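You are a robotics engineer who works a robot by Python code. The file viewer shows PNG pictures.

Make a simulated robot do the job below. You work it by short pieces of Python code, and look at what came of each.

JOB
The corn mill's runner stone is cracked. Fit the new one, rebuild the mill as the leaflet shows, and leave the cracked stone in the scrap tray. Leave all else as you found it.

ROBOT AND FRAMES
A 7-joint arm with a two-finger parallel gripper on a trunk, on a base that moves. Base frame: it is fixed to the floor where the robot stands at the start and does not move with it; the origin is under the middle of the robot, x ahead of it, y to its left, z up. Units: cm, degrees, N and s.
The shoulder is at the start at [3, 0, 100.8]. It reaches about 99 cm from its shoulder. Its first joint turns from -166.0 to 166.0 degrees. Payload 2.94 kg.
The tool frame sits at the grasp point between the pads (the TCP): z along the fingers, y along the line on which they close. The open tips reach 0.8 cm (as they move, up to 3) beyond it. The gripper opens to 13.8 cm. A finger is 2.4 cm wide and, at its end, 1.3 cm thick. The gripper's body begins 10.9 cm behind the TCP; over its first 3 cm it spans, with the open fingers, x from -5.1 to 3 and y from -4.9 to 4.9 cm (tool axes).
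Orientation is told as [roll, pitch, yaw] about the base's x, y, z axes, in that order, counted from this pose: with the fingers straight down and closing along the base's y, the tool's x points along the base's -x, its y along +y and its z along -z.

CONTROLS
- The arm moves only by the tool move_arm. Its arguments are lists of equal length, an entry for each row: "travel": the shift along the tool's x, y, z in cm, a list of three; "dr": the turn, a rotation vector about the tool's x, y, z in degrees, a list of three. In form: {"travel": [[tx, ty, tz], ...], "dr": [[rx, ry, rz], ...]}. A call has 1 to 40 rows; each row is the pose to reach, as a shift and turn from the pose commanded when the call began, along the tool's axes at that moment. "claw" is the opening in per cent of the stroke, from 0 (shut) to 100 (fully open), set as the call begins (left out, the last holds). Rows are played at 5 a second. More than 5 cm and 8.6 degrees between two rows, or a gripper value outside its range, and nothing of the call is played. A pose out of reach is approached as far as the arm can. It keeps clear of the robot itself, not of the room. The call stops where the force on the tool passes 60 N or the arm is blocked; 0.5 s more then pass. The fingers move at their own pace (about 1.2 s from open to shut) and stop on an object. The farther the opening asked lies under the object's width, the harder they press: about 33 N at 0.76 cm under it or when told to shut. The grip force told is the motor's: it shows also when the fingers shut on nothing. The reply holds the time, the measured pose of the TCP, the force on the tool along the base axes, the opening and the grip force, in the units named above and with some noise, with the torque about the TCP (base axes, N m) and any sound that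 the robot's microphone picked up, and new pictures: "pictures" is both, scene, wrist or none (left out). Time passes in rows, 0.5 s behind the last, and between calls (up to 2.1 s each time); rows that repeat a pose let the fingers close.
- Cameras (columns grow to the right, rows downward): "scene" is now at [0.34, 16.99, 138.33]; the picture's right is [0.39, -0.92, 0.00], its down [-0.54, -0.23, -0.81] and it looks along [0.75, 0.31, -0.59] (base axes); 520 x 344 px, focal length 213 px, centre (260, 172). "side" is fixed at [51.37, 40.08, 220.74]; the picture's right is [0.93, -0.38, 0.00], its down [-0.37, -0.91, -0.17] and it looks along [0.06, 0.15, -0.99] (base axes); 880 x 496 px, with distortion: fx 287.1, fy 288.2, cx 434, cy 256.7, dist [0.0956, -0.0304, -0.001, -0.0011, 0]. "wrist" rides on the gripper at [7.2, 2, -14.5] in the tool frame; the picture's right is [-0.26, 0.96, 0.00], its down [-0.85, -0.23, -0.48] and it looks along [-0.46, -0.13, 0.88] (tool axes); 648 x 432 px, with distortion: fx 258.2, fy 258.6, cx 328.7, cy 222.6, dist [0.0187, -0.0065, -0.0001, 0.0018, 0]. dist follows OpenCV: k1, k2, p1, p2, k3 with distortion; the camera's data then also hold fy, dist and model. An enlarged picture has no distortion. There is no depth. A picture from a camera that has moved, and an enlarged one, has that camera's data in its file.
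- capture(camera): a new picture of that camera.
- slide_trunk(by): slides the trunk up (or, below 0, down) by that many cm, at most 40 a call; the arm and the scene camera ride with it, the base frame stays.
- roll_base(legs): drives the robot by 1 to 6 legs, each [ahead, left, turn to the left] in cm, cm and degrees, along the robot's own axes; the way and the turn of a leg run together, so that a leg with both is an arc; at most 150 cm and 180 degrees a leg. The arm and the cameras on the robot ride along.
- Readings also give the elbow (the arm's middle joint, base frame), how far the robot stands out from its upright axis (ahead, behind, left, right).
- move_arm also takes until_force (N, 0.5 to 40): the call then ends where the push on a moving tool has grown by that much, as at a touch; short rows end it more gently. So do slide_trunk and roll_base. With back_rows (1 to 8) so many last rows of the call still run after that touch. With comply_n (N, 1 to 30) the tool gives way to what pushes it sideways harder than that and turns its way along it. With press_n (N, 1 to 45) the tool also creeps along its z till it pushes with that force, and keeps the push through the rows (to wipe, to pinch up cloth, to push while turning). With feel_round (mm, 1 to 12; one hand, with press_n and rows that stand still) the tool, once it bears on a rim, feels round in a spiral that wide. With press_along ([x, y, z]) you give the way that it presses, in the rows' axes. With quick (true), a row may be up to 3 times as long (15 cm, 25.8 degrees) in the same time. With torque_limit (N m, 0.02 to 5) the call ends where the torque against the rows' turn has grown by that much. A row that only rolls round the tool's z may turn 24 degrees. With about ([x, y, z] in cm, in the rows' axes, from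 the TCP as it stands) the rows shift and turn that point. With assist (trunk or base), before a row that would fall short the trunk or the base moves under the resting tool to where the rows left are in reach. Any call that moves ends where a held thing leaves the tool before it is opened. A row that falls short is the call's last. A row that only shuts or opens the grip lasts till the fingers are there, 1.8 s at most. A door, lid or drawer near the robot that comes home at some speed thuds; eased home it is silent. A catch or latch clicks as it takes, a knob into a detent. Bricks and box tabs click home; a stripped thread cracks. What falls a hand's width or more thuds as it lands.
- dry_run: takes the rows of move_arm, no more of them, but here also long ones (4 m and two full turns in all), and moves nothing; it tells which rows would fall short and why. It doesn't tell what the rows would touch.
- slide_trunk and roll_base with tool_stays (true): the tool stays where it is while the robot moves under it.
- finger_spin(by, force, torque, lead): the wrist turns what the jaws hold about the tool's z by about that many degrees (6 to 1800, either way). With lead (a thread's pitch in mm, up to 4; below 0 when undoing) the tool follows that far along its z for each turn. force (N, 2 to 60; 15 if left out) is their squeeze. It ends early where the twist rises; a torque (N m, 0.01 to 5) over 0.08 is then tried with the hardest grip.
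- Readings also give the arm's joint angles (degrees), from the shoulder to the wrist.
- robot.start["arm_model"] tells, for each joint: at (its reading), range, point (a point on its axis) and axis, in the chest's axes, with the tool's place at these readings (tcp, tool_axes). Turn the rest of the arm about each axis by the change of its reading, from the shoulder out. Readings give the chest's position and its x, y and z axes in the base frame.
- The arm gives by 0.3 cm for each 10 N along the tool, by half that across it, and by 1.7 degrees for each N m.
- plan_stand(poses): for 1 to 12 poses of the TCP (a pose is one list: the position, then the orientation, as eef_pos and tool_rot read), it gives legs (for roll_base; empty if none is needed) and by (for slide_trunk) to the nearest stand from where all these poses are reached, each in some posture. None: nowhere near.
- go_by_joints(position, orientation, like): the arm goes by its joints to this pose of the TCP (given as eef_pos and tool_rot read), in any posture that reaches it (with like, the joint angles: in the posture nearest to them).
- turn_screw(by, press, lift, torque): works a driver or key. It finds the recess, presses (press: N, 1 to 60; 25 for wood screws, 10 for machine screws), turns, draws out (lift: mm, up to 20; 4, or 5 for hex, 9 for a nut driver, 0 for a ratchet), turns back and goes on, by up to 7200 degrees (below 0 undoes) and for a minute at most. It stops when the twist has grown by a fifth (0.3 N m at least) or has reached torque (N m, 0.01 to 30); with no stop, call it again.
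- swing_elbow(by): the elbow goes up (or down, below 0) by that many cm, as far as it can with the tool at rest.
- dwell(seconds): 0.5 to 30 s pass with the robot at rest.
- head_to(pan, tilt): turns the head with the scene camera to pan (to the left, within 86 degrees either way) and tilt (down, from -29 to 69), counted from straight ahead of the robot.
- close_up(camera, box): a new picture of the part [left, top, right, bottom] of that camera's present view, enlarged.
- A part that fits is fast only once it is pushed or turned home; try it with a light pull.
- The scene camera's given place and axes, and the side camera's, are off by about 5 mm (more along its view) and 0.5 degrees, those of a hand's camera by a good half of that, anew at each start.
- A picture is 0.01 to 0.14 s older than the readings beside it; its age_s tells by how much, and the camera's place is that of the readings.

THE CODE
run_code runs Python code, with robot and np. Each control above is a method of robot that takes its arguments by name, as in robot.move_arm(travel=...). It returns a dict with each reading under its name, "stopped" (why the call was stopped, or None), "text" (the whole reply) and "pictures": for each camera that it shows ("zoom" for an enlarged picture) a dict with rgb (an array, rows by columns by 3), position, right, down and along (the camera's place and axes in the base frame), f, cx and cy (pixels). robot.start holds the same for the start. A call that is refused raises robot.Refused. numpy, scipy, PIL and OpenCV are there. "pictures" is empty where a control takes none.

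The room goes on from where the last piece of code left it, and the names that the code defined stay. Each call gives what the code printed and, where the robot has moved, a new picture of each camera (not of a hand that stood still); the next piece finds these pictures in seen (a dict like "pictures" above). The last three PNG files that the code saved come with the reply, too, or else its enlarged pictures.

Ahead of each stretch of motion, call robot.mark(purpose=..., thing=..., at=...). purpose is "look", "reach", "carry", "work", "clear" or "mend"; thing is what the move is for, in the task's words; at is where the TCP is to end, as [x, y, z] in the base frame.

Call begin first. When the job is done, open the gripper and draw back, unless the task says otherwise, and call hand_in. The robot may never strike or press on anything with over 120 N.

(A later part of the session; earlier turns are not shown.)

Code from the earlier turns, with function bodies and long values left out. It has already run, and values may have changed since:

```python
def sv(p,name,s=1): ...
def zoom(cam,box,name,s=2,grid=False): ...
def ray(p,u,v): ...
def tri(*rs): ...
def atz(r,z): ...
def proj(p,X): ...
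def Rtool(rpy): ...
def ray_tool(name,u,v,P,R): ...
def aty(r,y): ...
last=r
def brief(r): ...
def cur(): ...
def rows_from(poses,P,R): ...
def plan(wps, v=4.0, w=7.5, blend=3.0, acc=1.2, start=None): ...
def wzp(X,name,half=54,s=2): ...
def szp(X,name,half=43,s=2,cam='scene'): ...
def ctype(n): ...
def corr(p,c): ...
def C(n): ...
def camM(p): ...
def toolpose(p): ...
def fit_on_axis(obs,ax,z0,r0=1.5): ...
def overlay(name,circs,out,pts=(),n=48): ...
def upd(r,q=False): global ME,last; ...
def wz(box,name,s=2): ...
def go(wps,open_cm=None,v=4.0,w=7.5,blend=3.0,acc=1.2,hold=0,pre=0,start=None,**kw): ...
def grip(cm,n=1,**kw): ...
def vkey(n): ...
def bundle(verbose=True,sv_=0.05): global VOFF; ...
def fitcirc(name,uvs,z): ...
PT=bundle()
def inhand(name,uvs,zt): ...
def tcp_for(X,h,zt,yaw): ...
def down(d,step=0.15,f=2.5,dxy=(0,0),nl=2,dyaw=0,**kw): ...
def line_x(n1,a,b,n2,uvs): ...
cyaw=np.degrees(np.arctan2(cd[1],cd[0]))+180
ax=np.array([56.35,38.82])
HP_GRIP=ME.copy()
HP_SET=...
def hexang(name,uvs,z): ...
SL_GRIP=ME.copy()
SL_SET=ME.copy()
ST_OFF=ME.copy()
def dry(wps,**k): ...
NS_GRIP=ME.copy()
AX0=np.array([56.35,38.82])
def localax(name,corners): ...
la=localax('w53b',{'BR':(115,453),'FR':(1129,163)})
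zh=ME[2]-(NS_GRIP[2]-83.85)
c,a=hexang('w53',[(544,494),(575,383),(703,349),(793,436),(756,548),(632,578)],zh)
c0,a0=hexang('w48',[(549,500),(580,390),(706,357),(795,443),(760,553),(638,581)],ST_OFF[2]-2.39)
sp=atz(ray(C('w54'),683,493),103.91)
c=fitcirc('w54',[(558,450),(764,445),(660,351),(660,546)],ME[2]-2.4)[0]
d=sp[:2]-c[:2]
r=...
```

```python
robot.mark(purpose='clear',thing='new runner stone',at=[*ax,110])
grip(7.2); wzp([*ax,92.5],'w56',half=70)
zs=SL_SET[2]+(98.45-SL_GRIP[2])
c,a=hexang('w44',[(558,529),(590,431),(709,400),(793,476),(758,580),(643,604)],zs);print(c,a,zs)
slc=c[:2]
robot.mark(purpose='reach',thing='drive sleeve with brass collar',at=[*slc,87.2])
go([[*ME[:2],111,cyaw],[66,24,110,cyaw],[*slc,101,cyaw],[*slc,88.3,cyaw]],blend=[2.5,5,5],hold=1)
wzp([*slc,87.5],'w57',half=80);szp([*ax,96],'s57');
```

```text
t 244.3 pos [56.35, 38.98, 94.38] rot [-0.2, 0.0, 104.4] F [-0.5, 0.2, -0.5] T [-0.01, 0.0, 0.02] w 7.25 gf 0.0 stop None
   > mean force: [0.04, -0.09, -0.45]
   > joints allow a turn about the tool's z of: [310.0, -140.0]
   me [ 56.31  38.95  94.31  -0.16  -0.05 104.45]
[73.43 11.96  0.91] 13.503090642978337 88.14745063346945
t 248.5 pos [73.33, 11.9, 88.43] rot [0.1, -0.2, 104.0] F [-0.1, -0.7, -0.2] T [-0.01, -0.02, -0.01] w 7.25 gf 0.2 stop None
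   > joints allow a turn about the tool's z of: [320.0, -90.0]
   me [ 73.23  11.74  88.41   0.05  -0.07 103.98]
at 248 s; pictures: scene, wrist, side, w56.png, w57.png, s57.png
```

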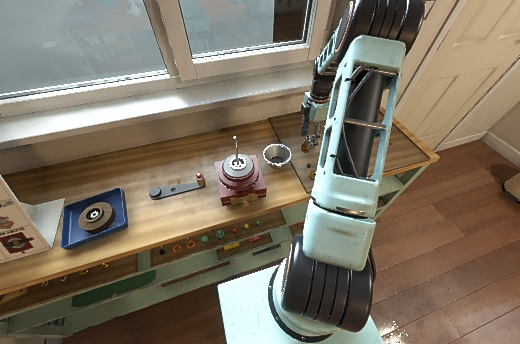

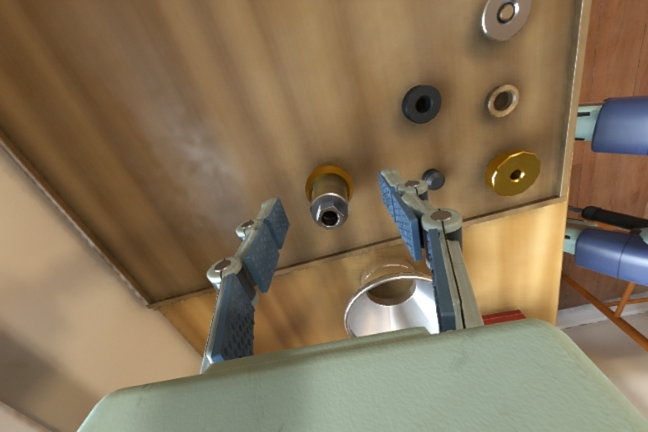

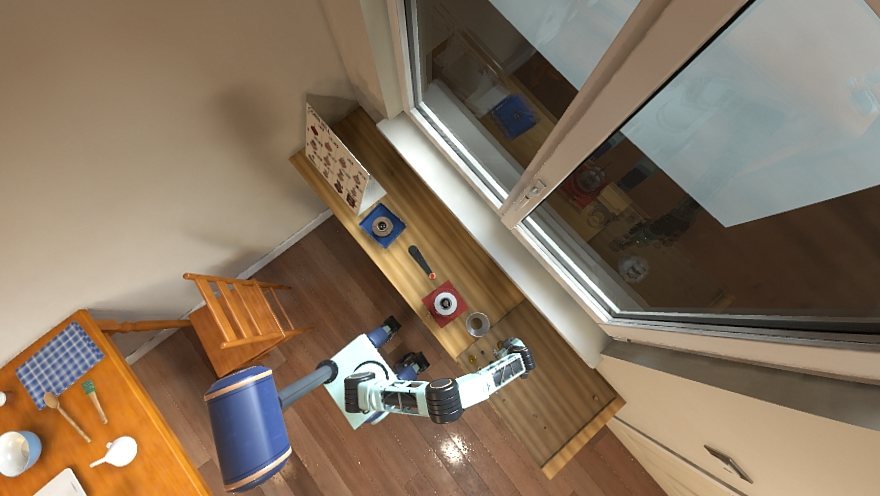

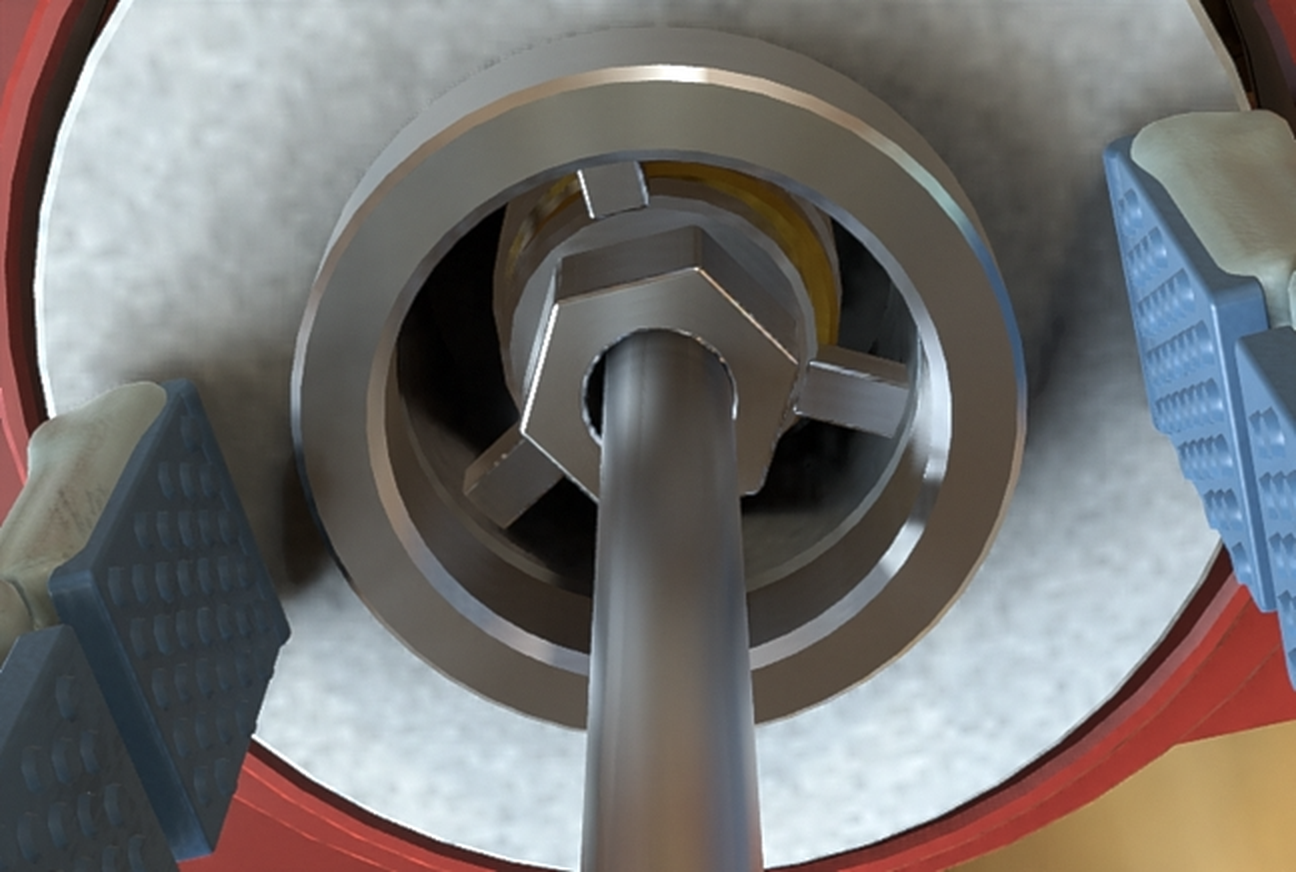

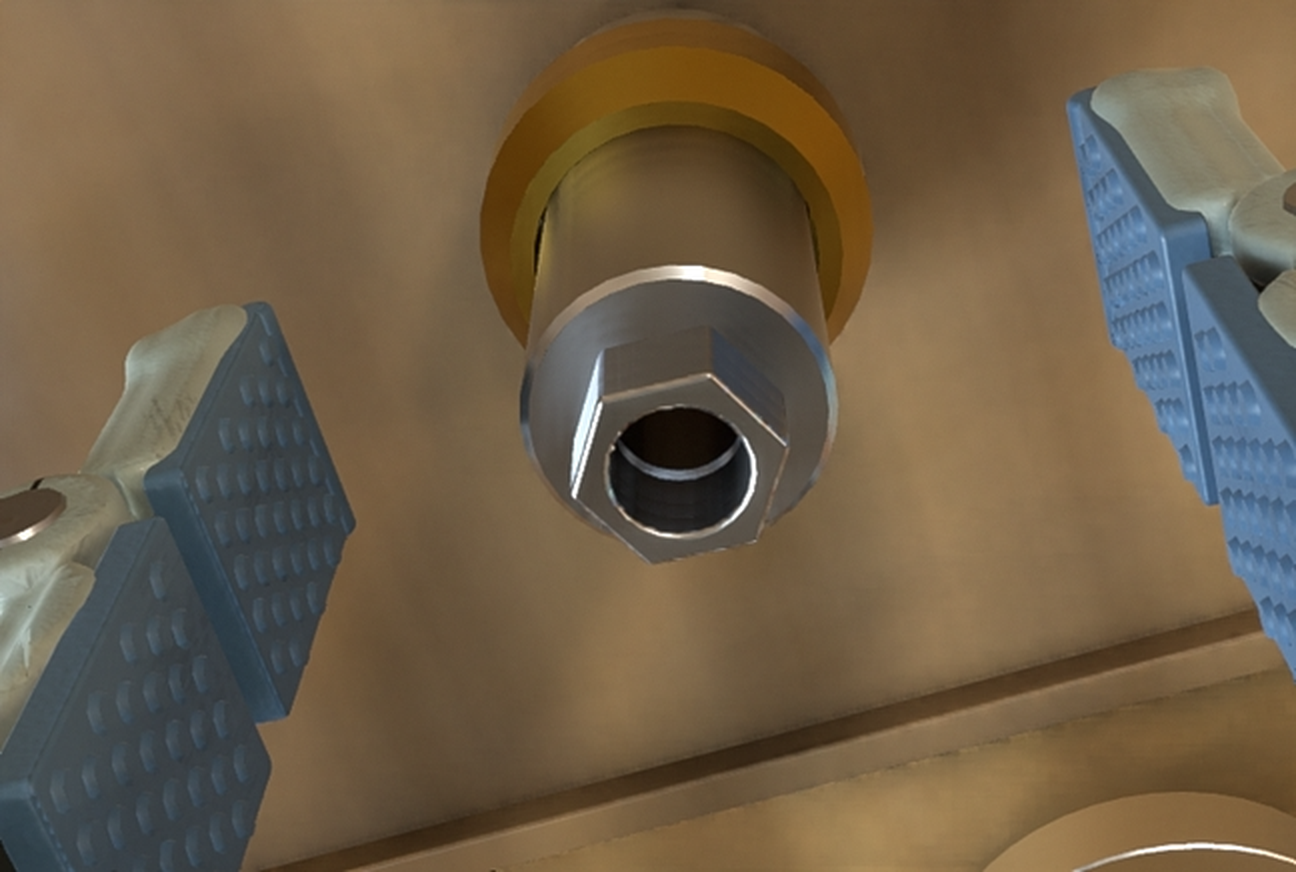

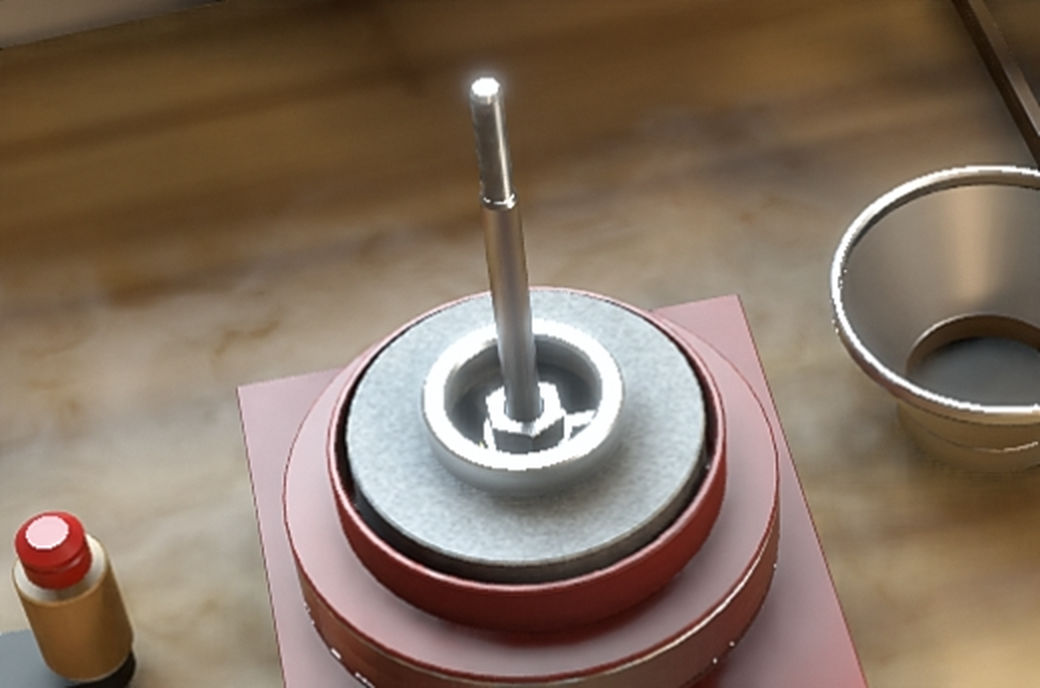

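```python
_,NEWHEX=hexang('w56',[(520,431),(555,300),(699,264),(801,361),(762,494)],91.9);print(NEWHEX)
c,a=hexang('w57',[(573,495),(602,403),(712,373),(790,445),(759,542),(653,564)],zs);print(c,a)
go([[*c[:2],87.2,ME[5]]],open_cm=3.8,acc=0.5)
grip(1.8,n=2); SL_G2=ME.copy()
if 2.45<last['gripper_width']<2.7:
    robot.mark(purpose='carry',thing='drive sleeve with brass collar',at=[*ax,97.5])
    yw=ME[5]+NEWHEX-a-0.4
    go([[*ME[:2],102,ME[5]],[63,28,114,yw],[*ax,114,yw],[*ax,111.4,yw]],blend=[5,5,1.3],v=3.5,acc=0.7,hold=2)
    szp([*ax,104],'s58');wzp([*ax,107],'w58',half=80);wz([245,45,395,145],'w58b');
```

```text
14.291466821749403
[73.34 12.    0.9 ] 13.660174411470708
t 249.5 pos [73.5, 12.1, 87.11] rot [0.1, -0.2, 104.0] F [0.1, -0.5, -0.4] T [-0.03, -0.01, -0.01] w 3.85 gf 0.1 stop None
   > joints allow a turn about the tool's z of: [320.0, -90.0]
   me [ 73.45  11.95  87.12   0.1   -0.07 104.02]
t 250.9 pos [73.46, 12.09, 87.12] rot [0.1, -0.2, 104.0] F [0.0, 0.0, 0.2] T [0.0, -0.01, 0.02] w 2.54 gf 32.4 stop None
   > mean force: [-0.02, -0.02, -0.04]
   > joints allow a turn about the tool's z of: [320.0, -90.0]
   me [ 73.41  11.94  87.13   0.09  -0.11 104.02]
t 255.4 pos [56.4, 39.08, 111.37] rot [-0.3, 0.2, 104.3] F [0.6, -0.9, -2.3] T [0.0, -0.03, 0.02] w 2.54 gf 32.3 stop None
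   > mean force: [0.02, 0.08, -2.0]
   > joints allow a turn about the tool's z of: [250.0, -90.0]
   me [ 56.43  38.99 111.19  -0.22   0.24 104.38]
at 255 s; pictures: scene, wrist, side, s58.png, w58.png, w58b.png
```

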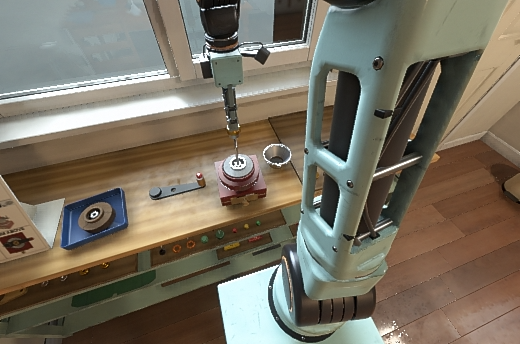

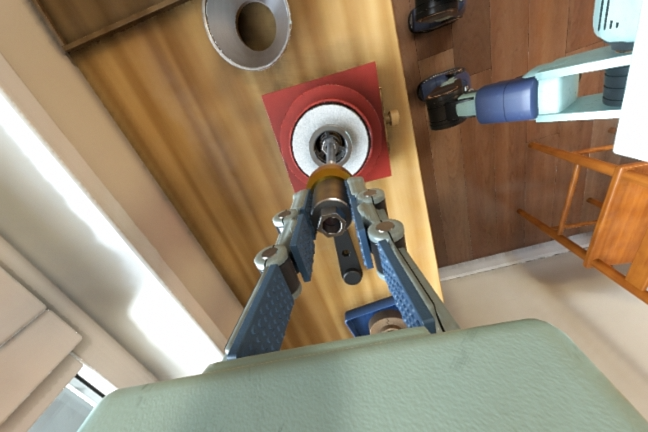

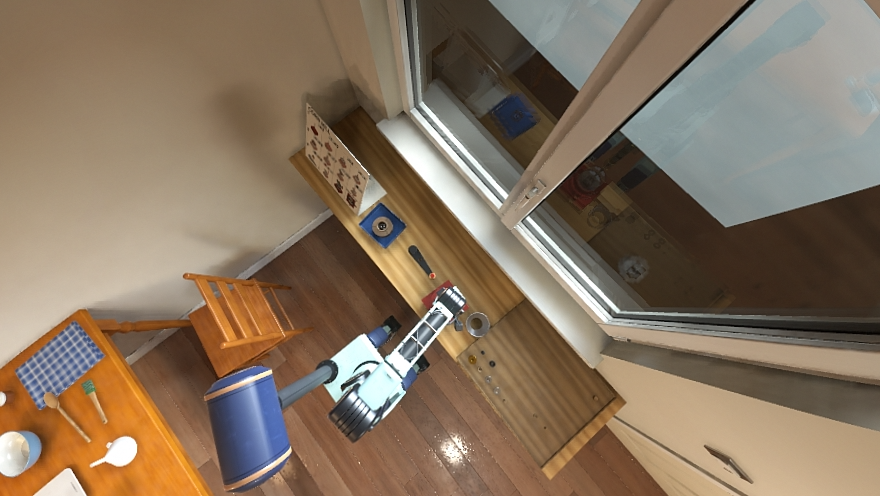

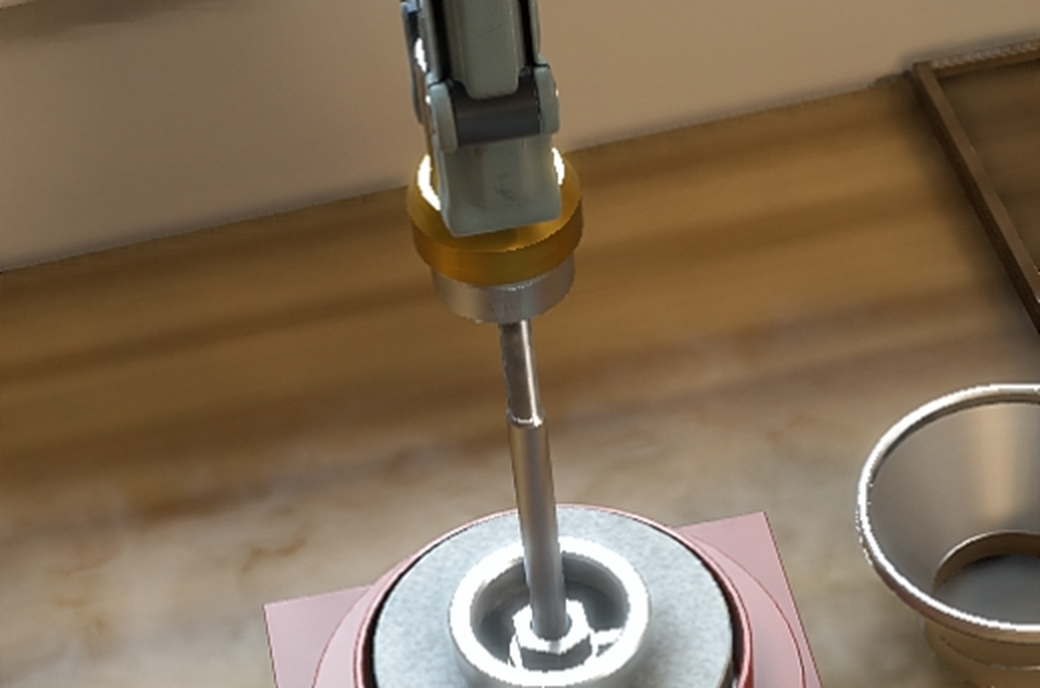

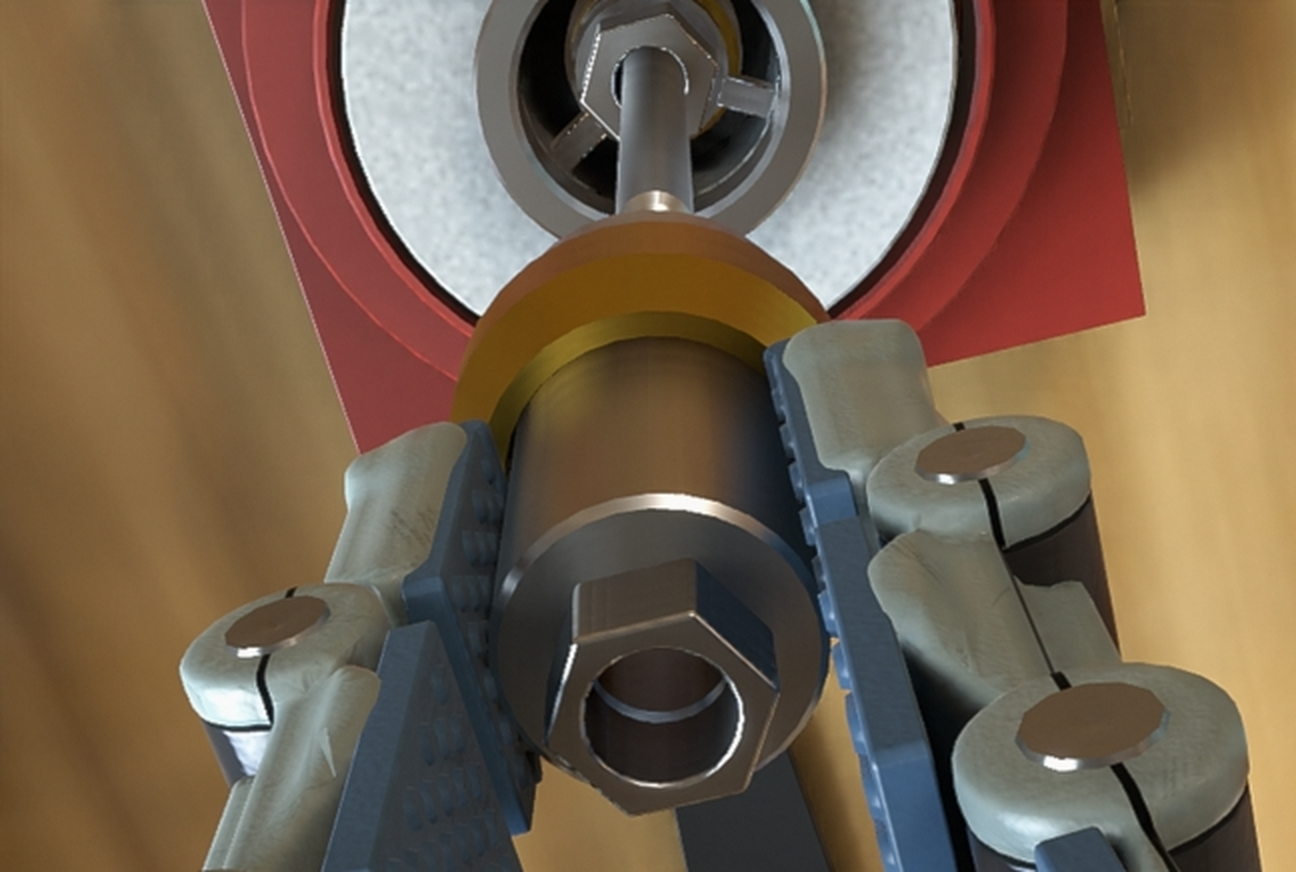

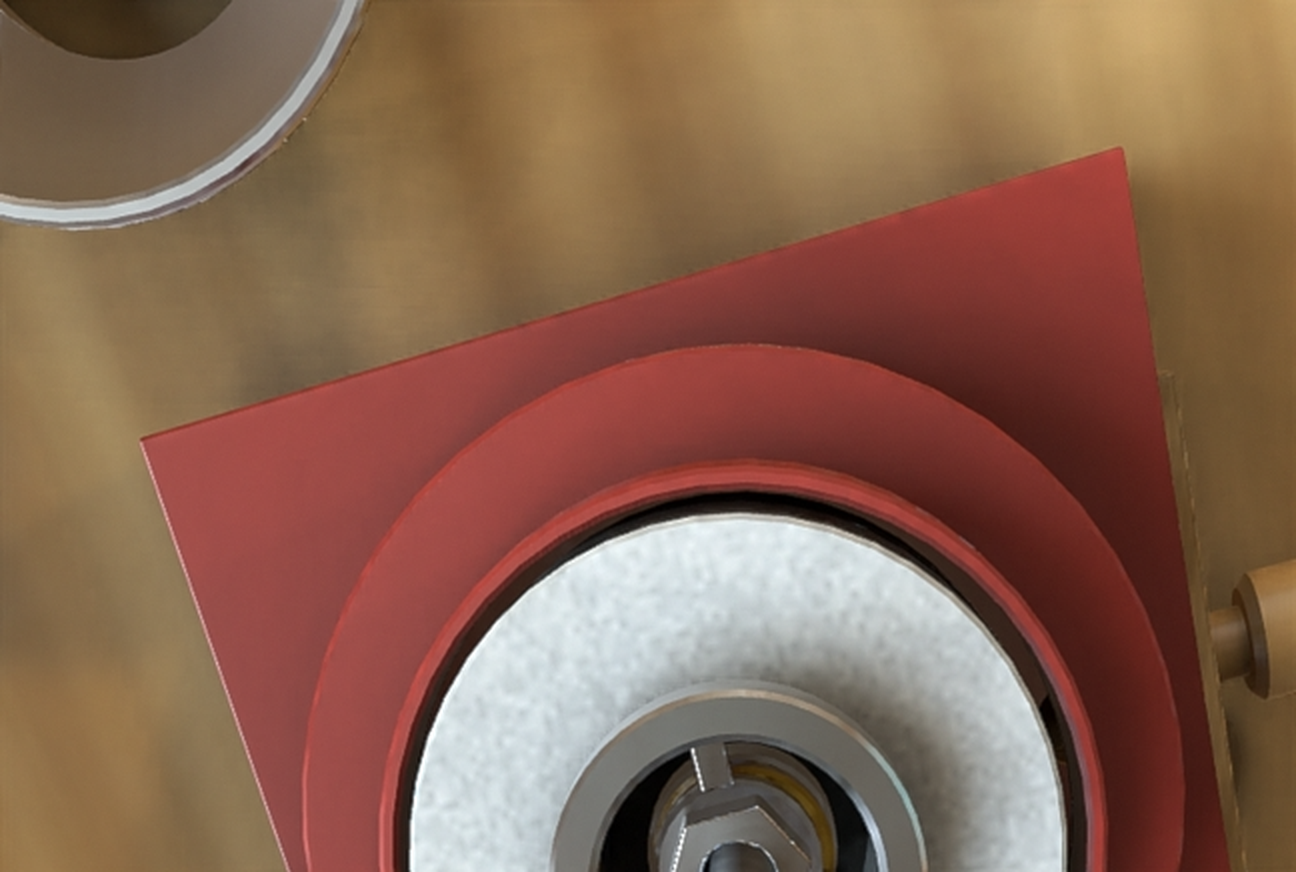

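```python
la=localax('w58b',{'BR':(139,439),'FR':(1123,146)}); la2=localax('w58',{'FL':(1145,315)})
c,a=hexang('w58',[(546,741),(576,641),(694,610),(779,688),(746,791),(631,816)],ME[2]+1.02)
bot=c[:2]+(Rtool(ME[3:])@[0,0,6.5])[:2]
hs=hexang('w58',[(579,99),(603,31),(671,13),(718,65),(697,130)],91.9)
print(la,la2,c,a,bot,hs, fitcirc('s58',[(432,280),(575,275),(503,323),(460,315),(548,312)],ME[2]-6.45))
d=(la*2+la2)/3-bot; print(d)
if np.linalg.norm(d)<0.35:
    r=down(4.8,step=0.3,f=4,dxy=d,nl=2)
    szp([*ax,100],'s59');wzp([*ax,103],'w59',half=80);
```

```text
[56.44 38.8 ] [56.48 38.81] [56.43 39.05  0.91] 14.273421916582938 [56.46 39.03] (array([56.55, 38.77,  1.11]), 12.727069963540885) (array([56.53, 39.  ,  1.72]), 0.026)
[-0.   -0.22]
t 259.1 pos [56.26, 38.96, 106.52] rot [-0.3, 0.2, 104.3] F [0.7, 0.2, -1.8] T [-0.02, 0.0, 0.03] w 2.54 gf 32.8 stop None
   > joints allow a turn about the tool's z of: [260.0, -100.0]
   me [ 56.22  38.95 106.35  -0.24   0.2  104.53]
at 259 s; pictures: scene, wrist, side, s59.png, w59.png
```

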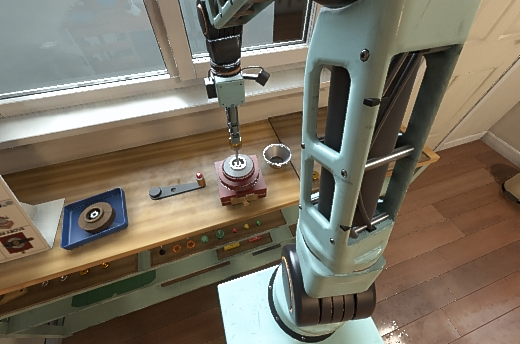

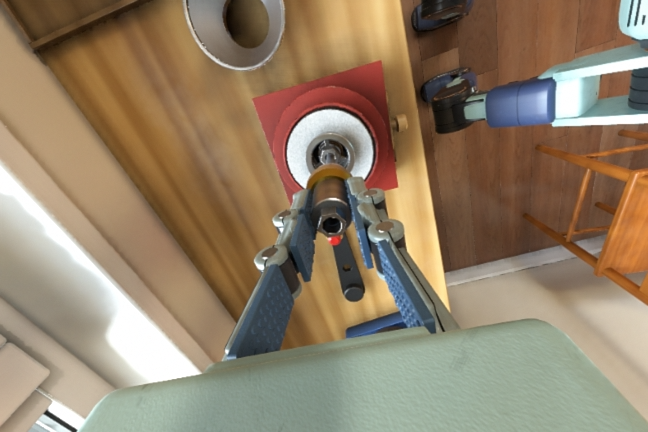

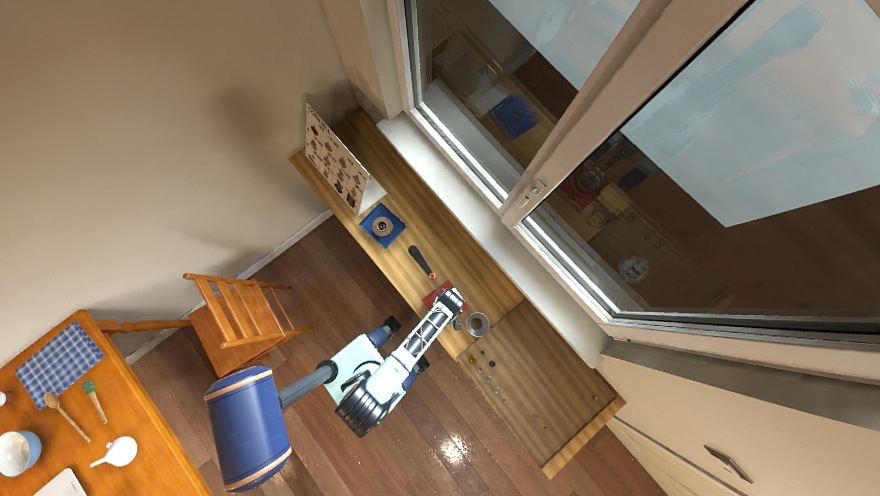

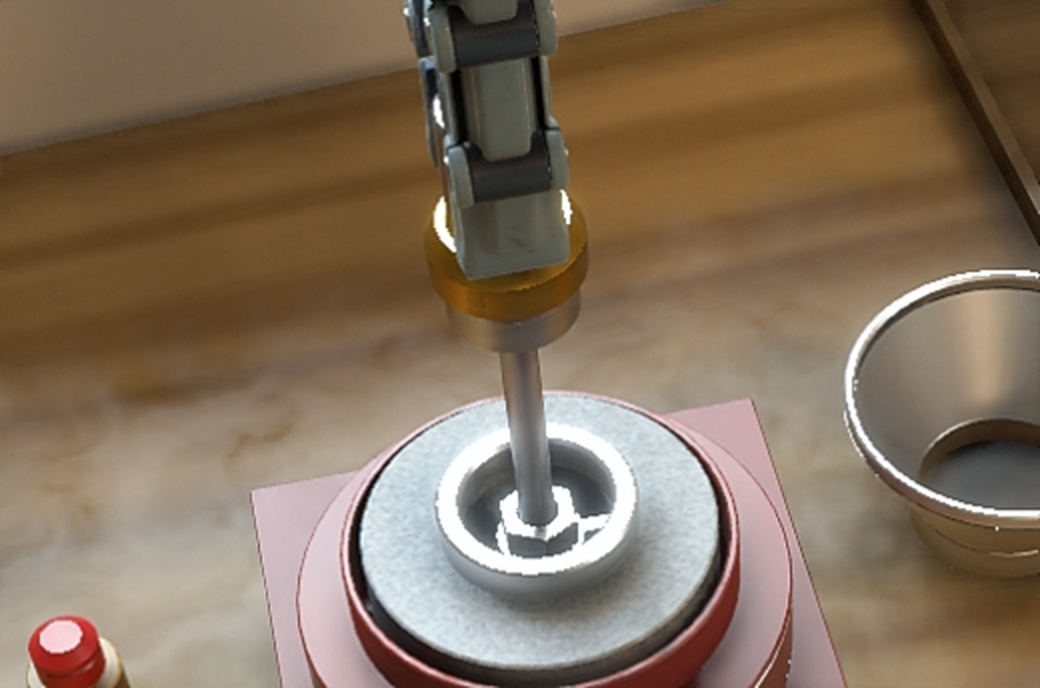

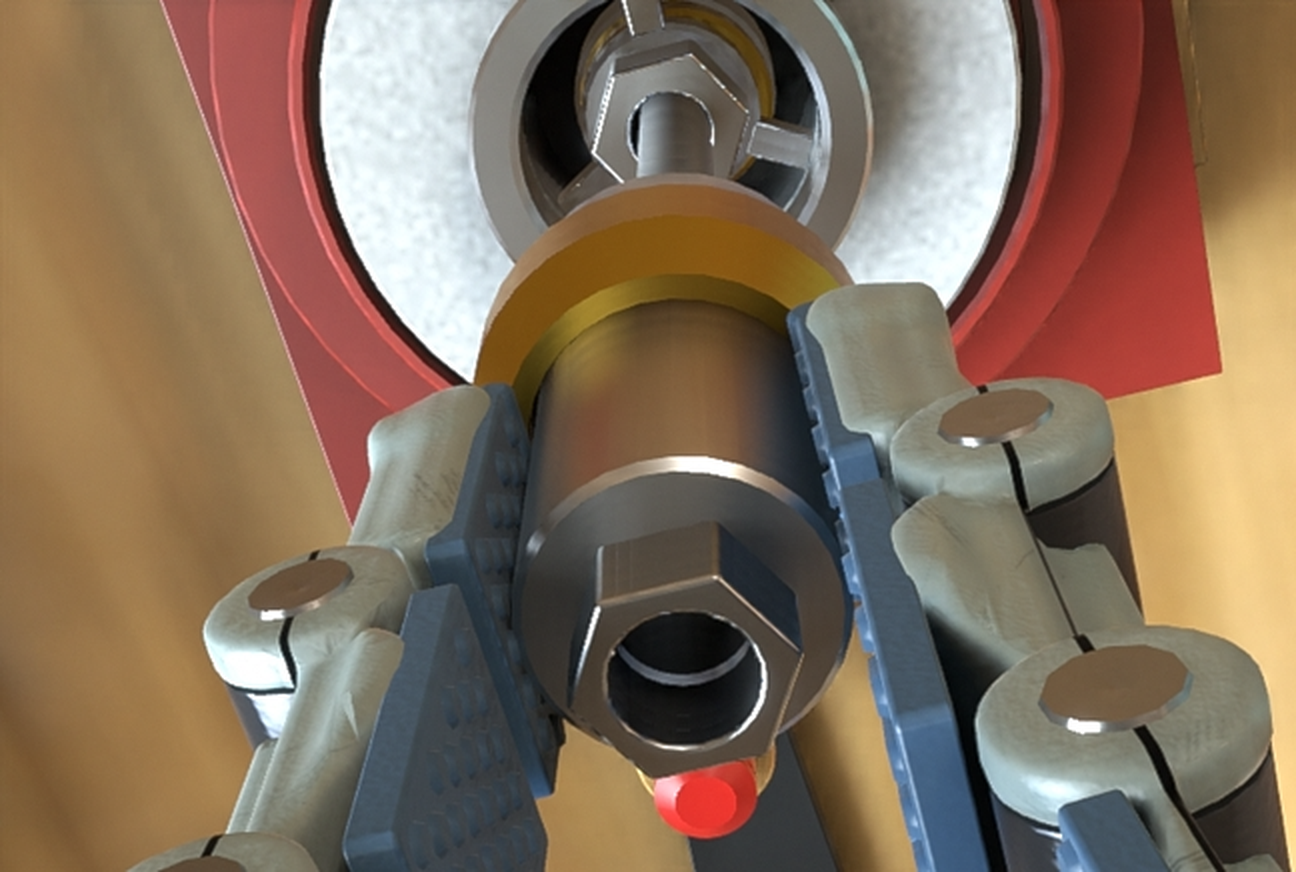

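```python
hs=hexang('w59',[(592,152),(616,73),(692,53),(749,113),(725,186)],91.9)
c,a=hexang('w59',[(569,704),(600,604),(718,573),(803,651),(770,754),(655,779)],ME[2]+1.02)
la2=localax('w59',{'FL':(1222,373)});print(hs,c,a,la2)
d=la2-c[:2]; print(d)
r=down(ME[2]-99.0,step=0.45,f=6,dxy=np.clip(d,-0.15,0.15),nl=1,dyaw=-0.4)
if not r['stopped']: r=down(2.2,step=0.15,f=4)
szp([*ax,96],'s60');wzp([*ax,98],'w60',half=80);
```

```text
(array([56.36, 38.87,  1.11]), 13.496200142327973) [56.21 39.01  0.91] 14.401692868687645 [56.3  38.92]
[ 0.09 -0.09]
t 262.9 pos [56.41, 39.07, 99.08] rot [-0.3, 0.1, 104.1] F [-0.2, 0.5, -1.4] T [0.02, 0.0, 0.0] w 2.54 gf 32.5 stop None
   > joints allow a turn about the tool's z of: [310.0, -140.0]
   me [ 56.43  38.86  98.99  -0.28   0.13 103.99]
t 264.8 pos [56.4, 38.9, 98.31] rot [-0.1, 0.1, 104.1] F [-3.2, 1.5, -1.6] T [0.05, 0.15, 0.0] w 2.54 gf 32.4 stop stopped in row 7: the force on the tool changed by as much as was asked; the commanded pose now lies on the row's line, as far along as the tool got
   > joints allow a turn about the tool's z of: [310.0, -140.0]
   > stopped in row 7: the force on the tool changed by as much as was asked; the commanded pose now lies on the row's line, as far along as the tool got
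   me [ 56.39  38.83  98.22  -0.07   0.09 104.  ]
at 265 s; pictures: scene, wrist, side, s60.png, w60.png
```

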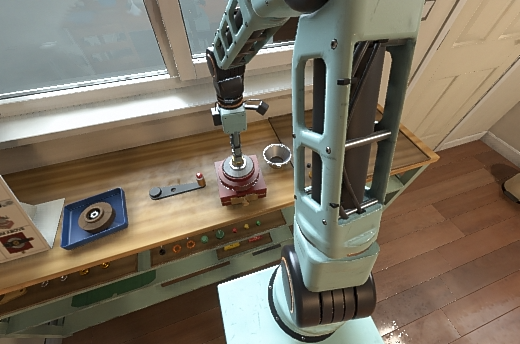

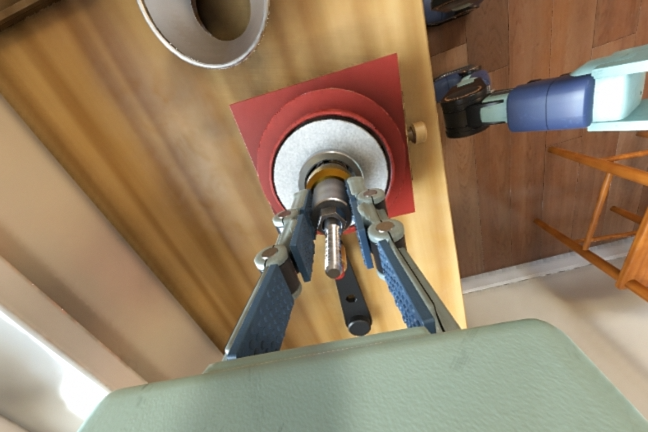

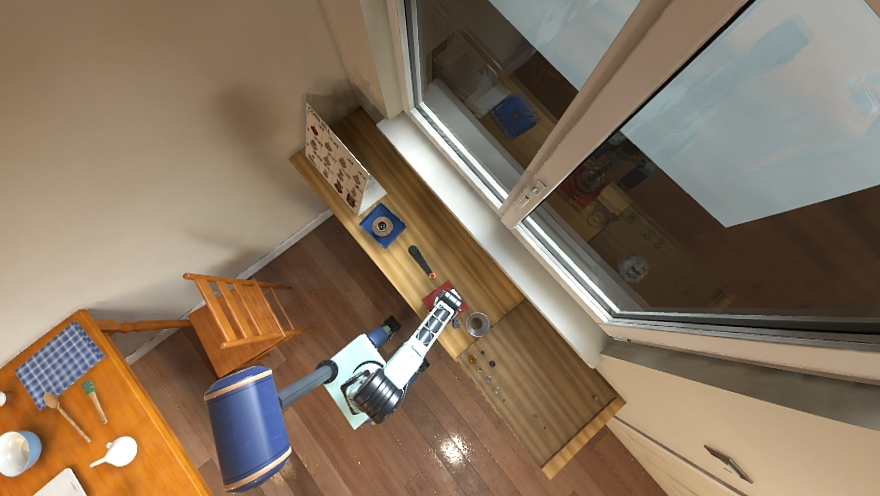

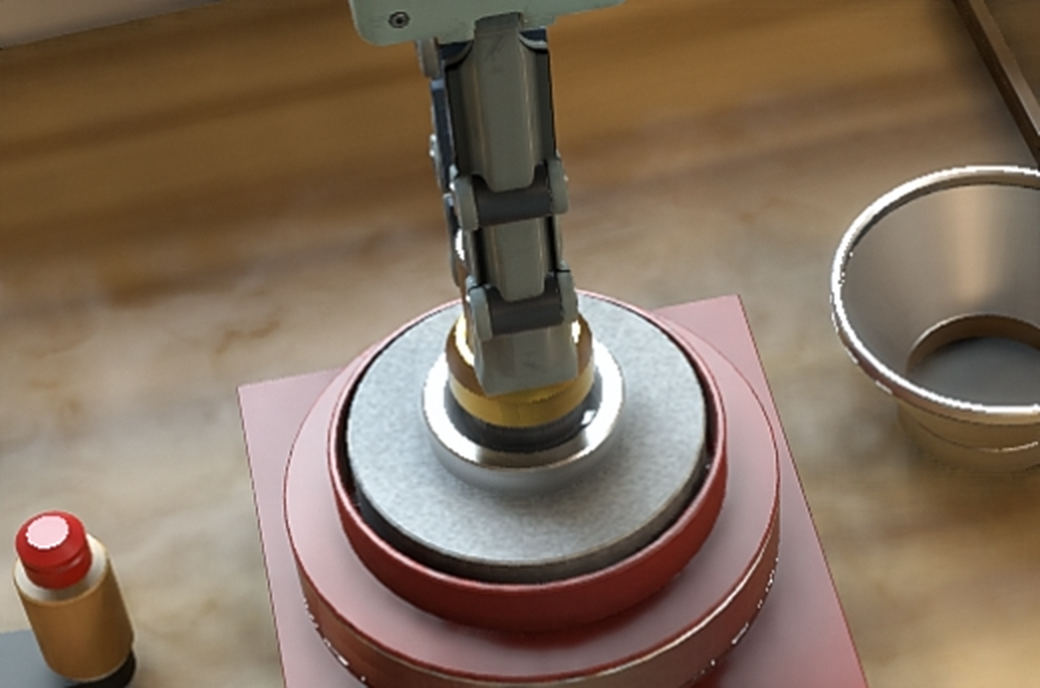

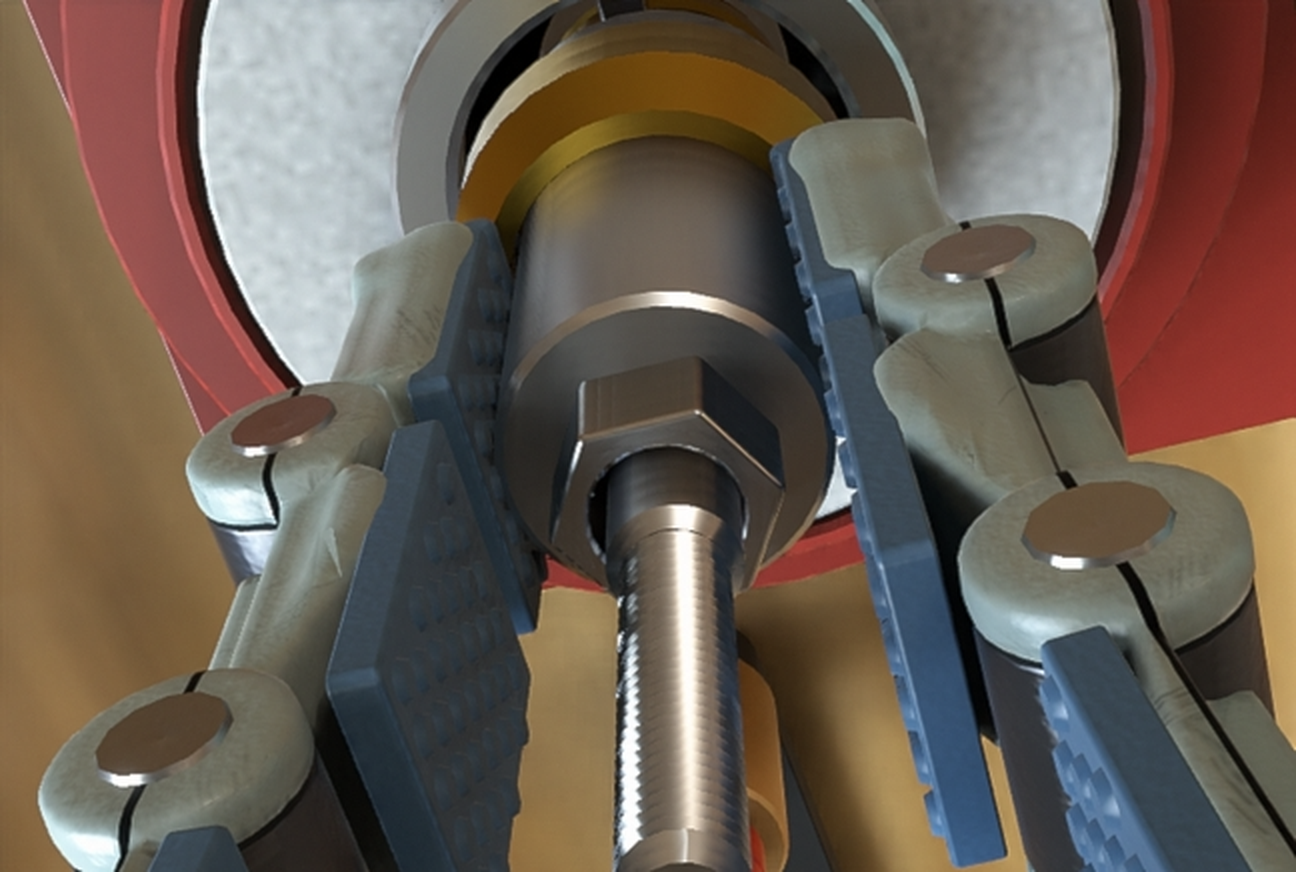

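```python
r=down(1.3,step=0.13,f=6,dxy=(-0.07,0.04),nl=1)
szp([*ax,96],'s61');wzp([*ax,98],'w61',half=80);
```

```text
t 267.7 pos [56.39, 38.99, 97.19] rot [-0.3, 0.2, 104.1] F [0.7, 0.2, 0.5] T [0.02, -0.01, -0.03] w 2.54 gf 32.7 stop stopped in row 10: the force on the tool changed by as much as was asked; the commanded pose now lies on the row's line, as far along as the tool got
   > joints allow a turn about the tool's z of: [310.0, -140.0]
   > stopped in row 10: the force on the tool changed by as much as was asked; the commanded pose now lies on the row's line, as far along as the tool got
   me [ 56.37  38.85  97.25  -0.28   0.16 104.12]
at 268 s; pictures: scene, wrist, side, s61.png, w61.png
```

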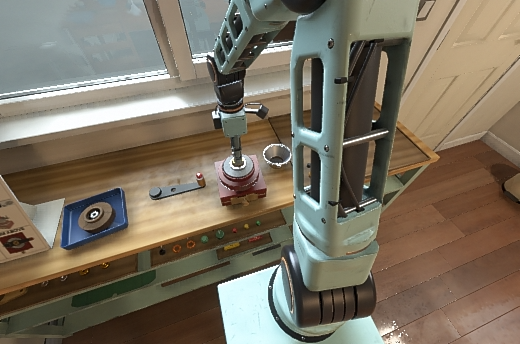

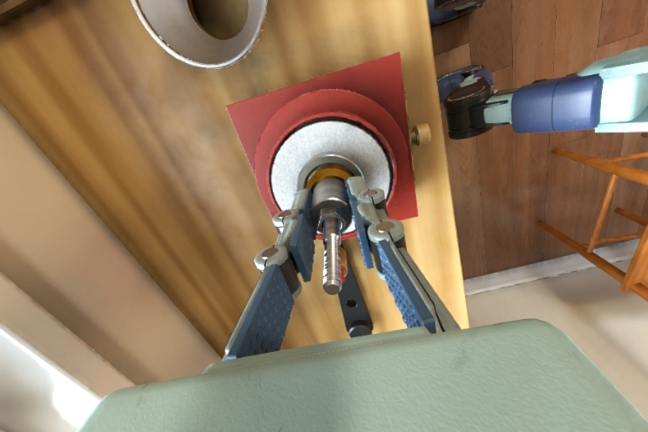

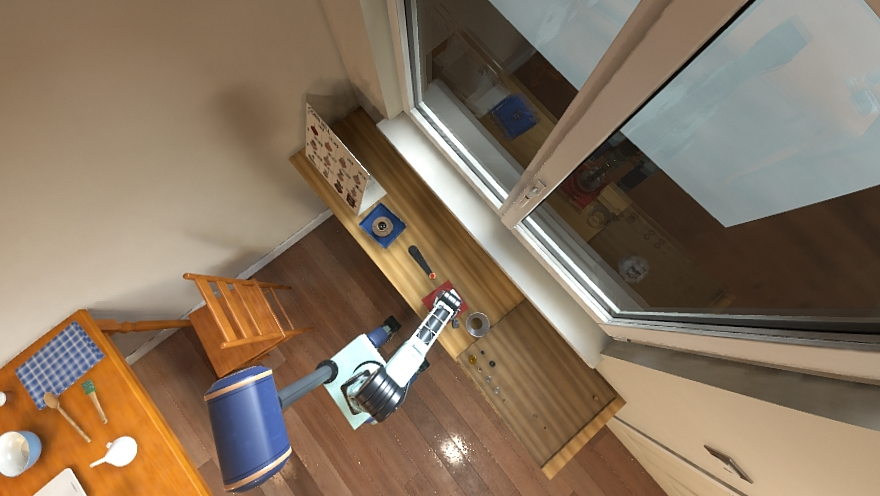

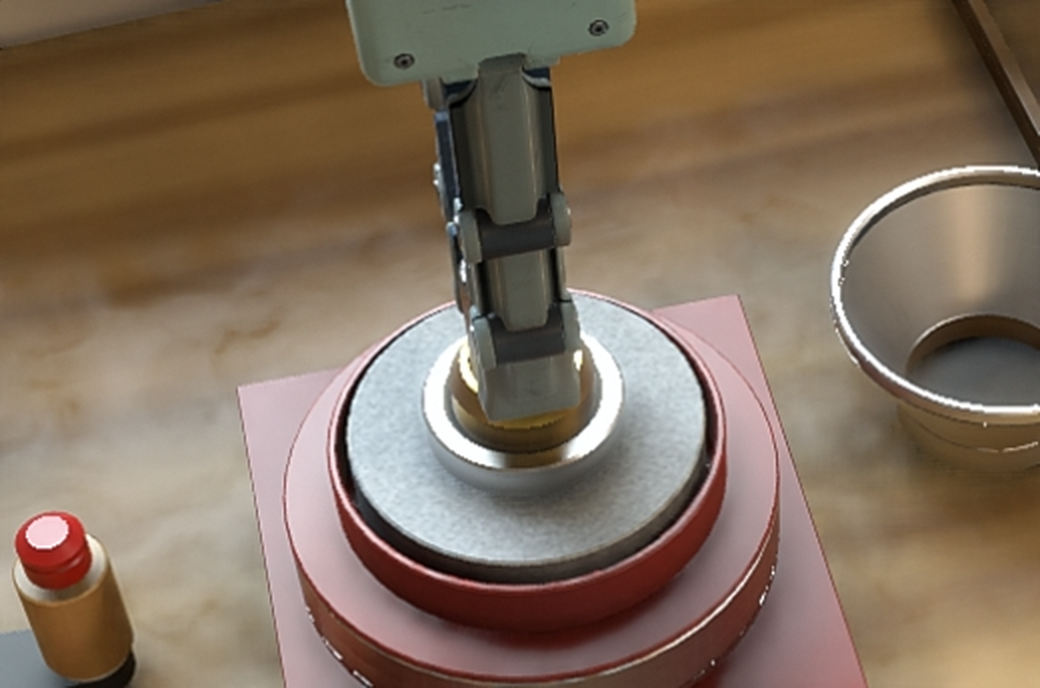

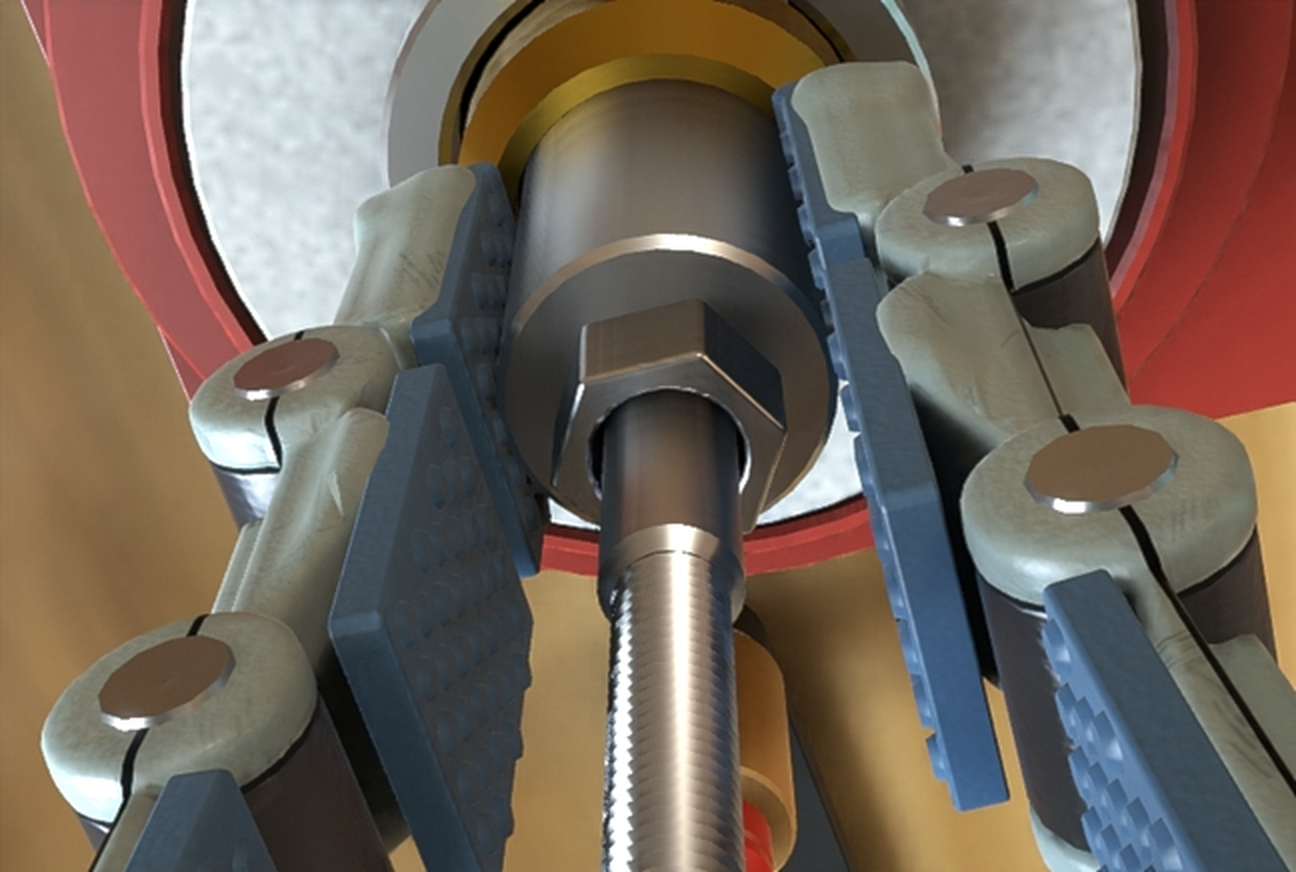

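```python
robot.mark(purpose='clear',thing='drive sleeve with brass collar',at=ME[:3].tolist())
grip(4.6); wzp([*ax,98],'w62',half=80)
rim=[(236,385),(1093,350),(660,749),(450,700),(900,680),(300,565),(1030,560),(330,120),(1000,105)]
c=fitcirc('w38',rim,HP_SET[2]-(HP_GRIP[2]-96.9));print(c); hpc=c[0][:2]
robot.mark(purpose='reach',thing='hopper',at=[*hpc,86.25])
go([[*ME[:2],111,cyaw],[*hpc,109,cyaw],[*hpc,87.3,cyaw]],blend=[2.5,7],hold=1,open_cm=12.8)
wzp([*hpc,85.3],'w63',half=125);szp([*ax,96],'s63');
```

```text
t 268.4 pos [56.21, 38.98, 97.32] rot [-0.3, 0.2, 104.1] F [0.5, -0.4, -0.4] T [0.01, -0.02, -0.01] w 4.6 gf 0.1 stop None
   > mean force: [0.35, 0.58, 0.34]
   > joints allow a turn about the tool's z of: [310.0, -140.0]
   me [ 56.25  38.76  97.28  -0.33   0.16 104.08]
(array([66.75, 24.57,  5.47]), 0.057)
t 272.0 pos [66.71, 24.51, 87.21] rot [0.3, 0.0, 104.0] F [-0.5, -0.9, -0.2] T [0.02, 0.01, 0.0] w 12.82 gf 0.1 stop None
   > joints allow a turn about the tool's z of: [320.0, -120.0]
   me [ 66.8   24.45  87.3    0.25   0.01 104.03]
at 272 s; pictures: scene, wrist, side, w62.png, w63.png, s63.png
```

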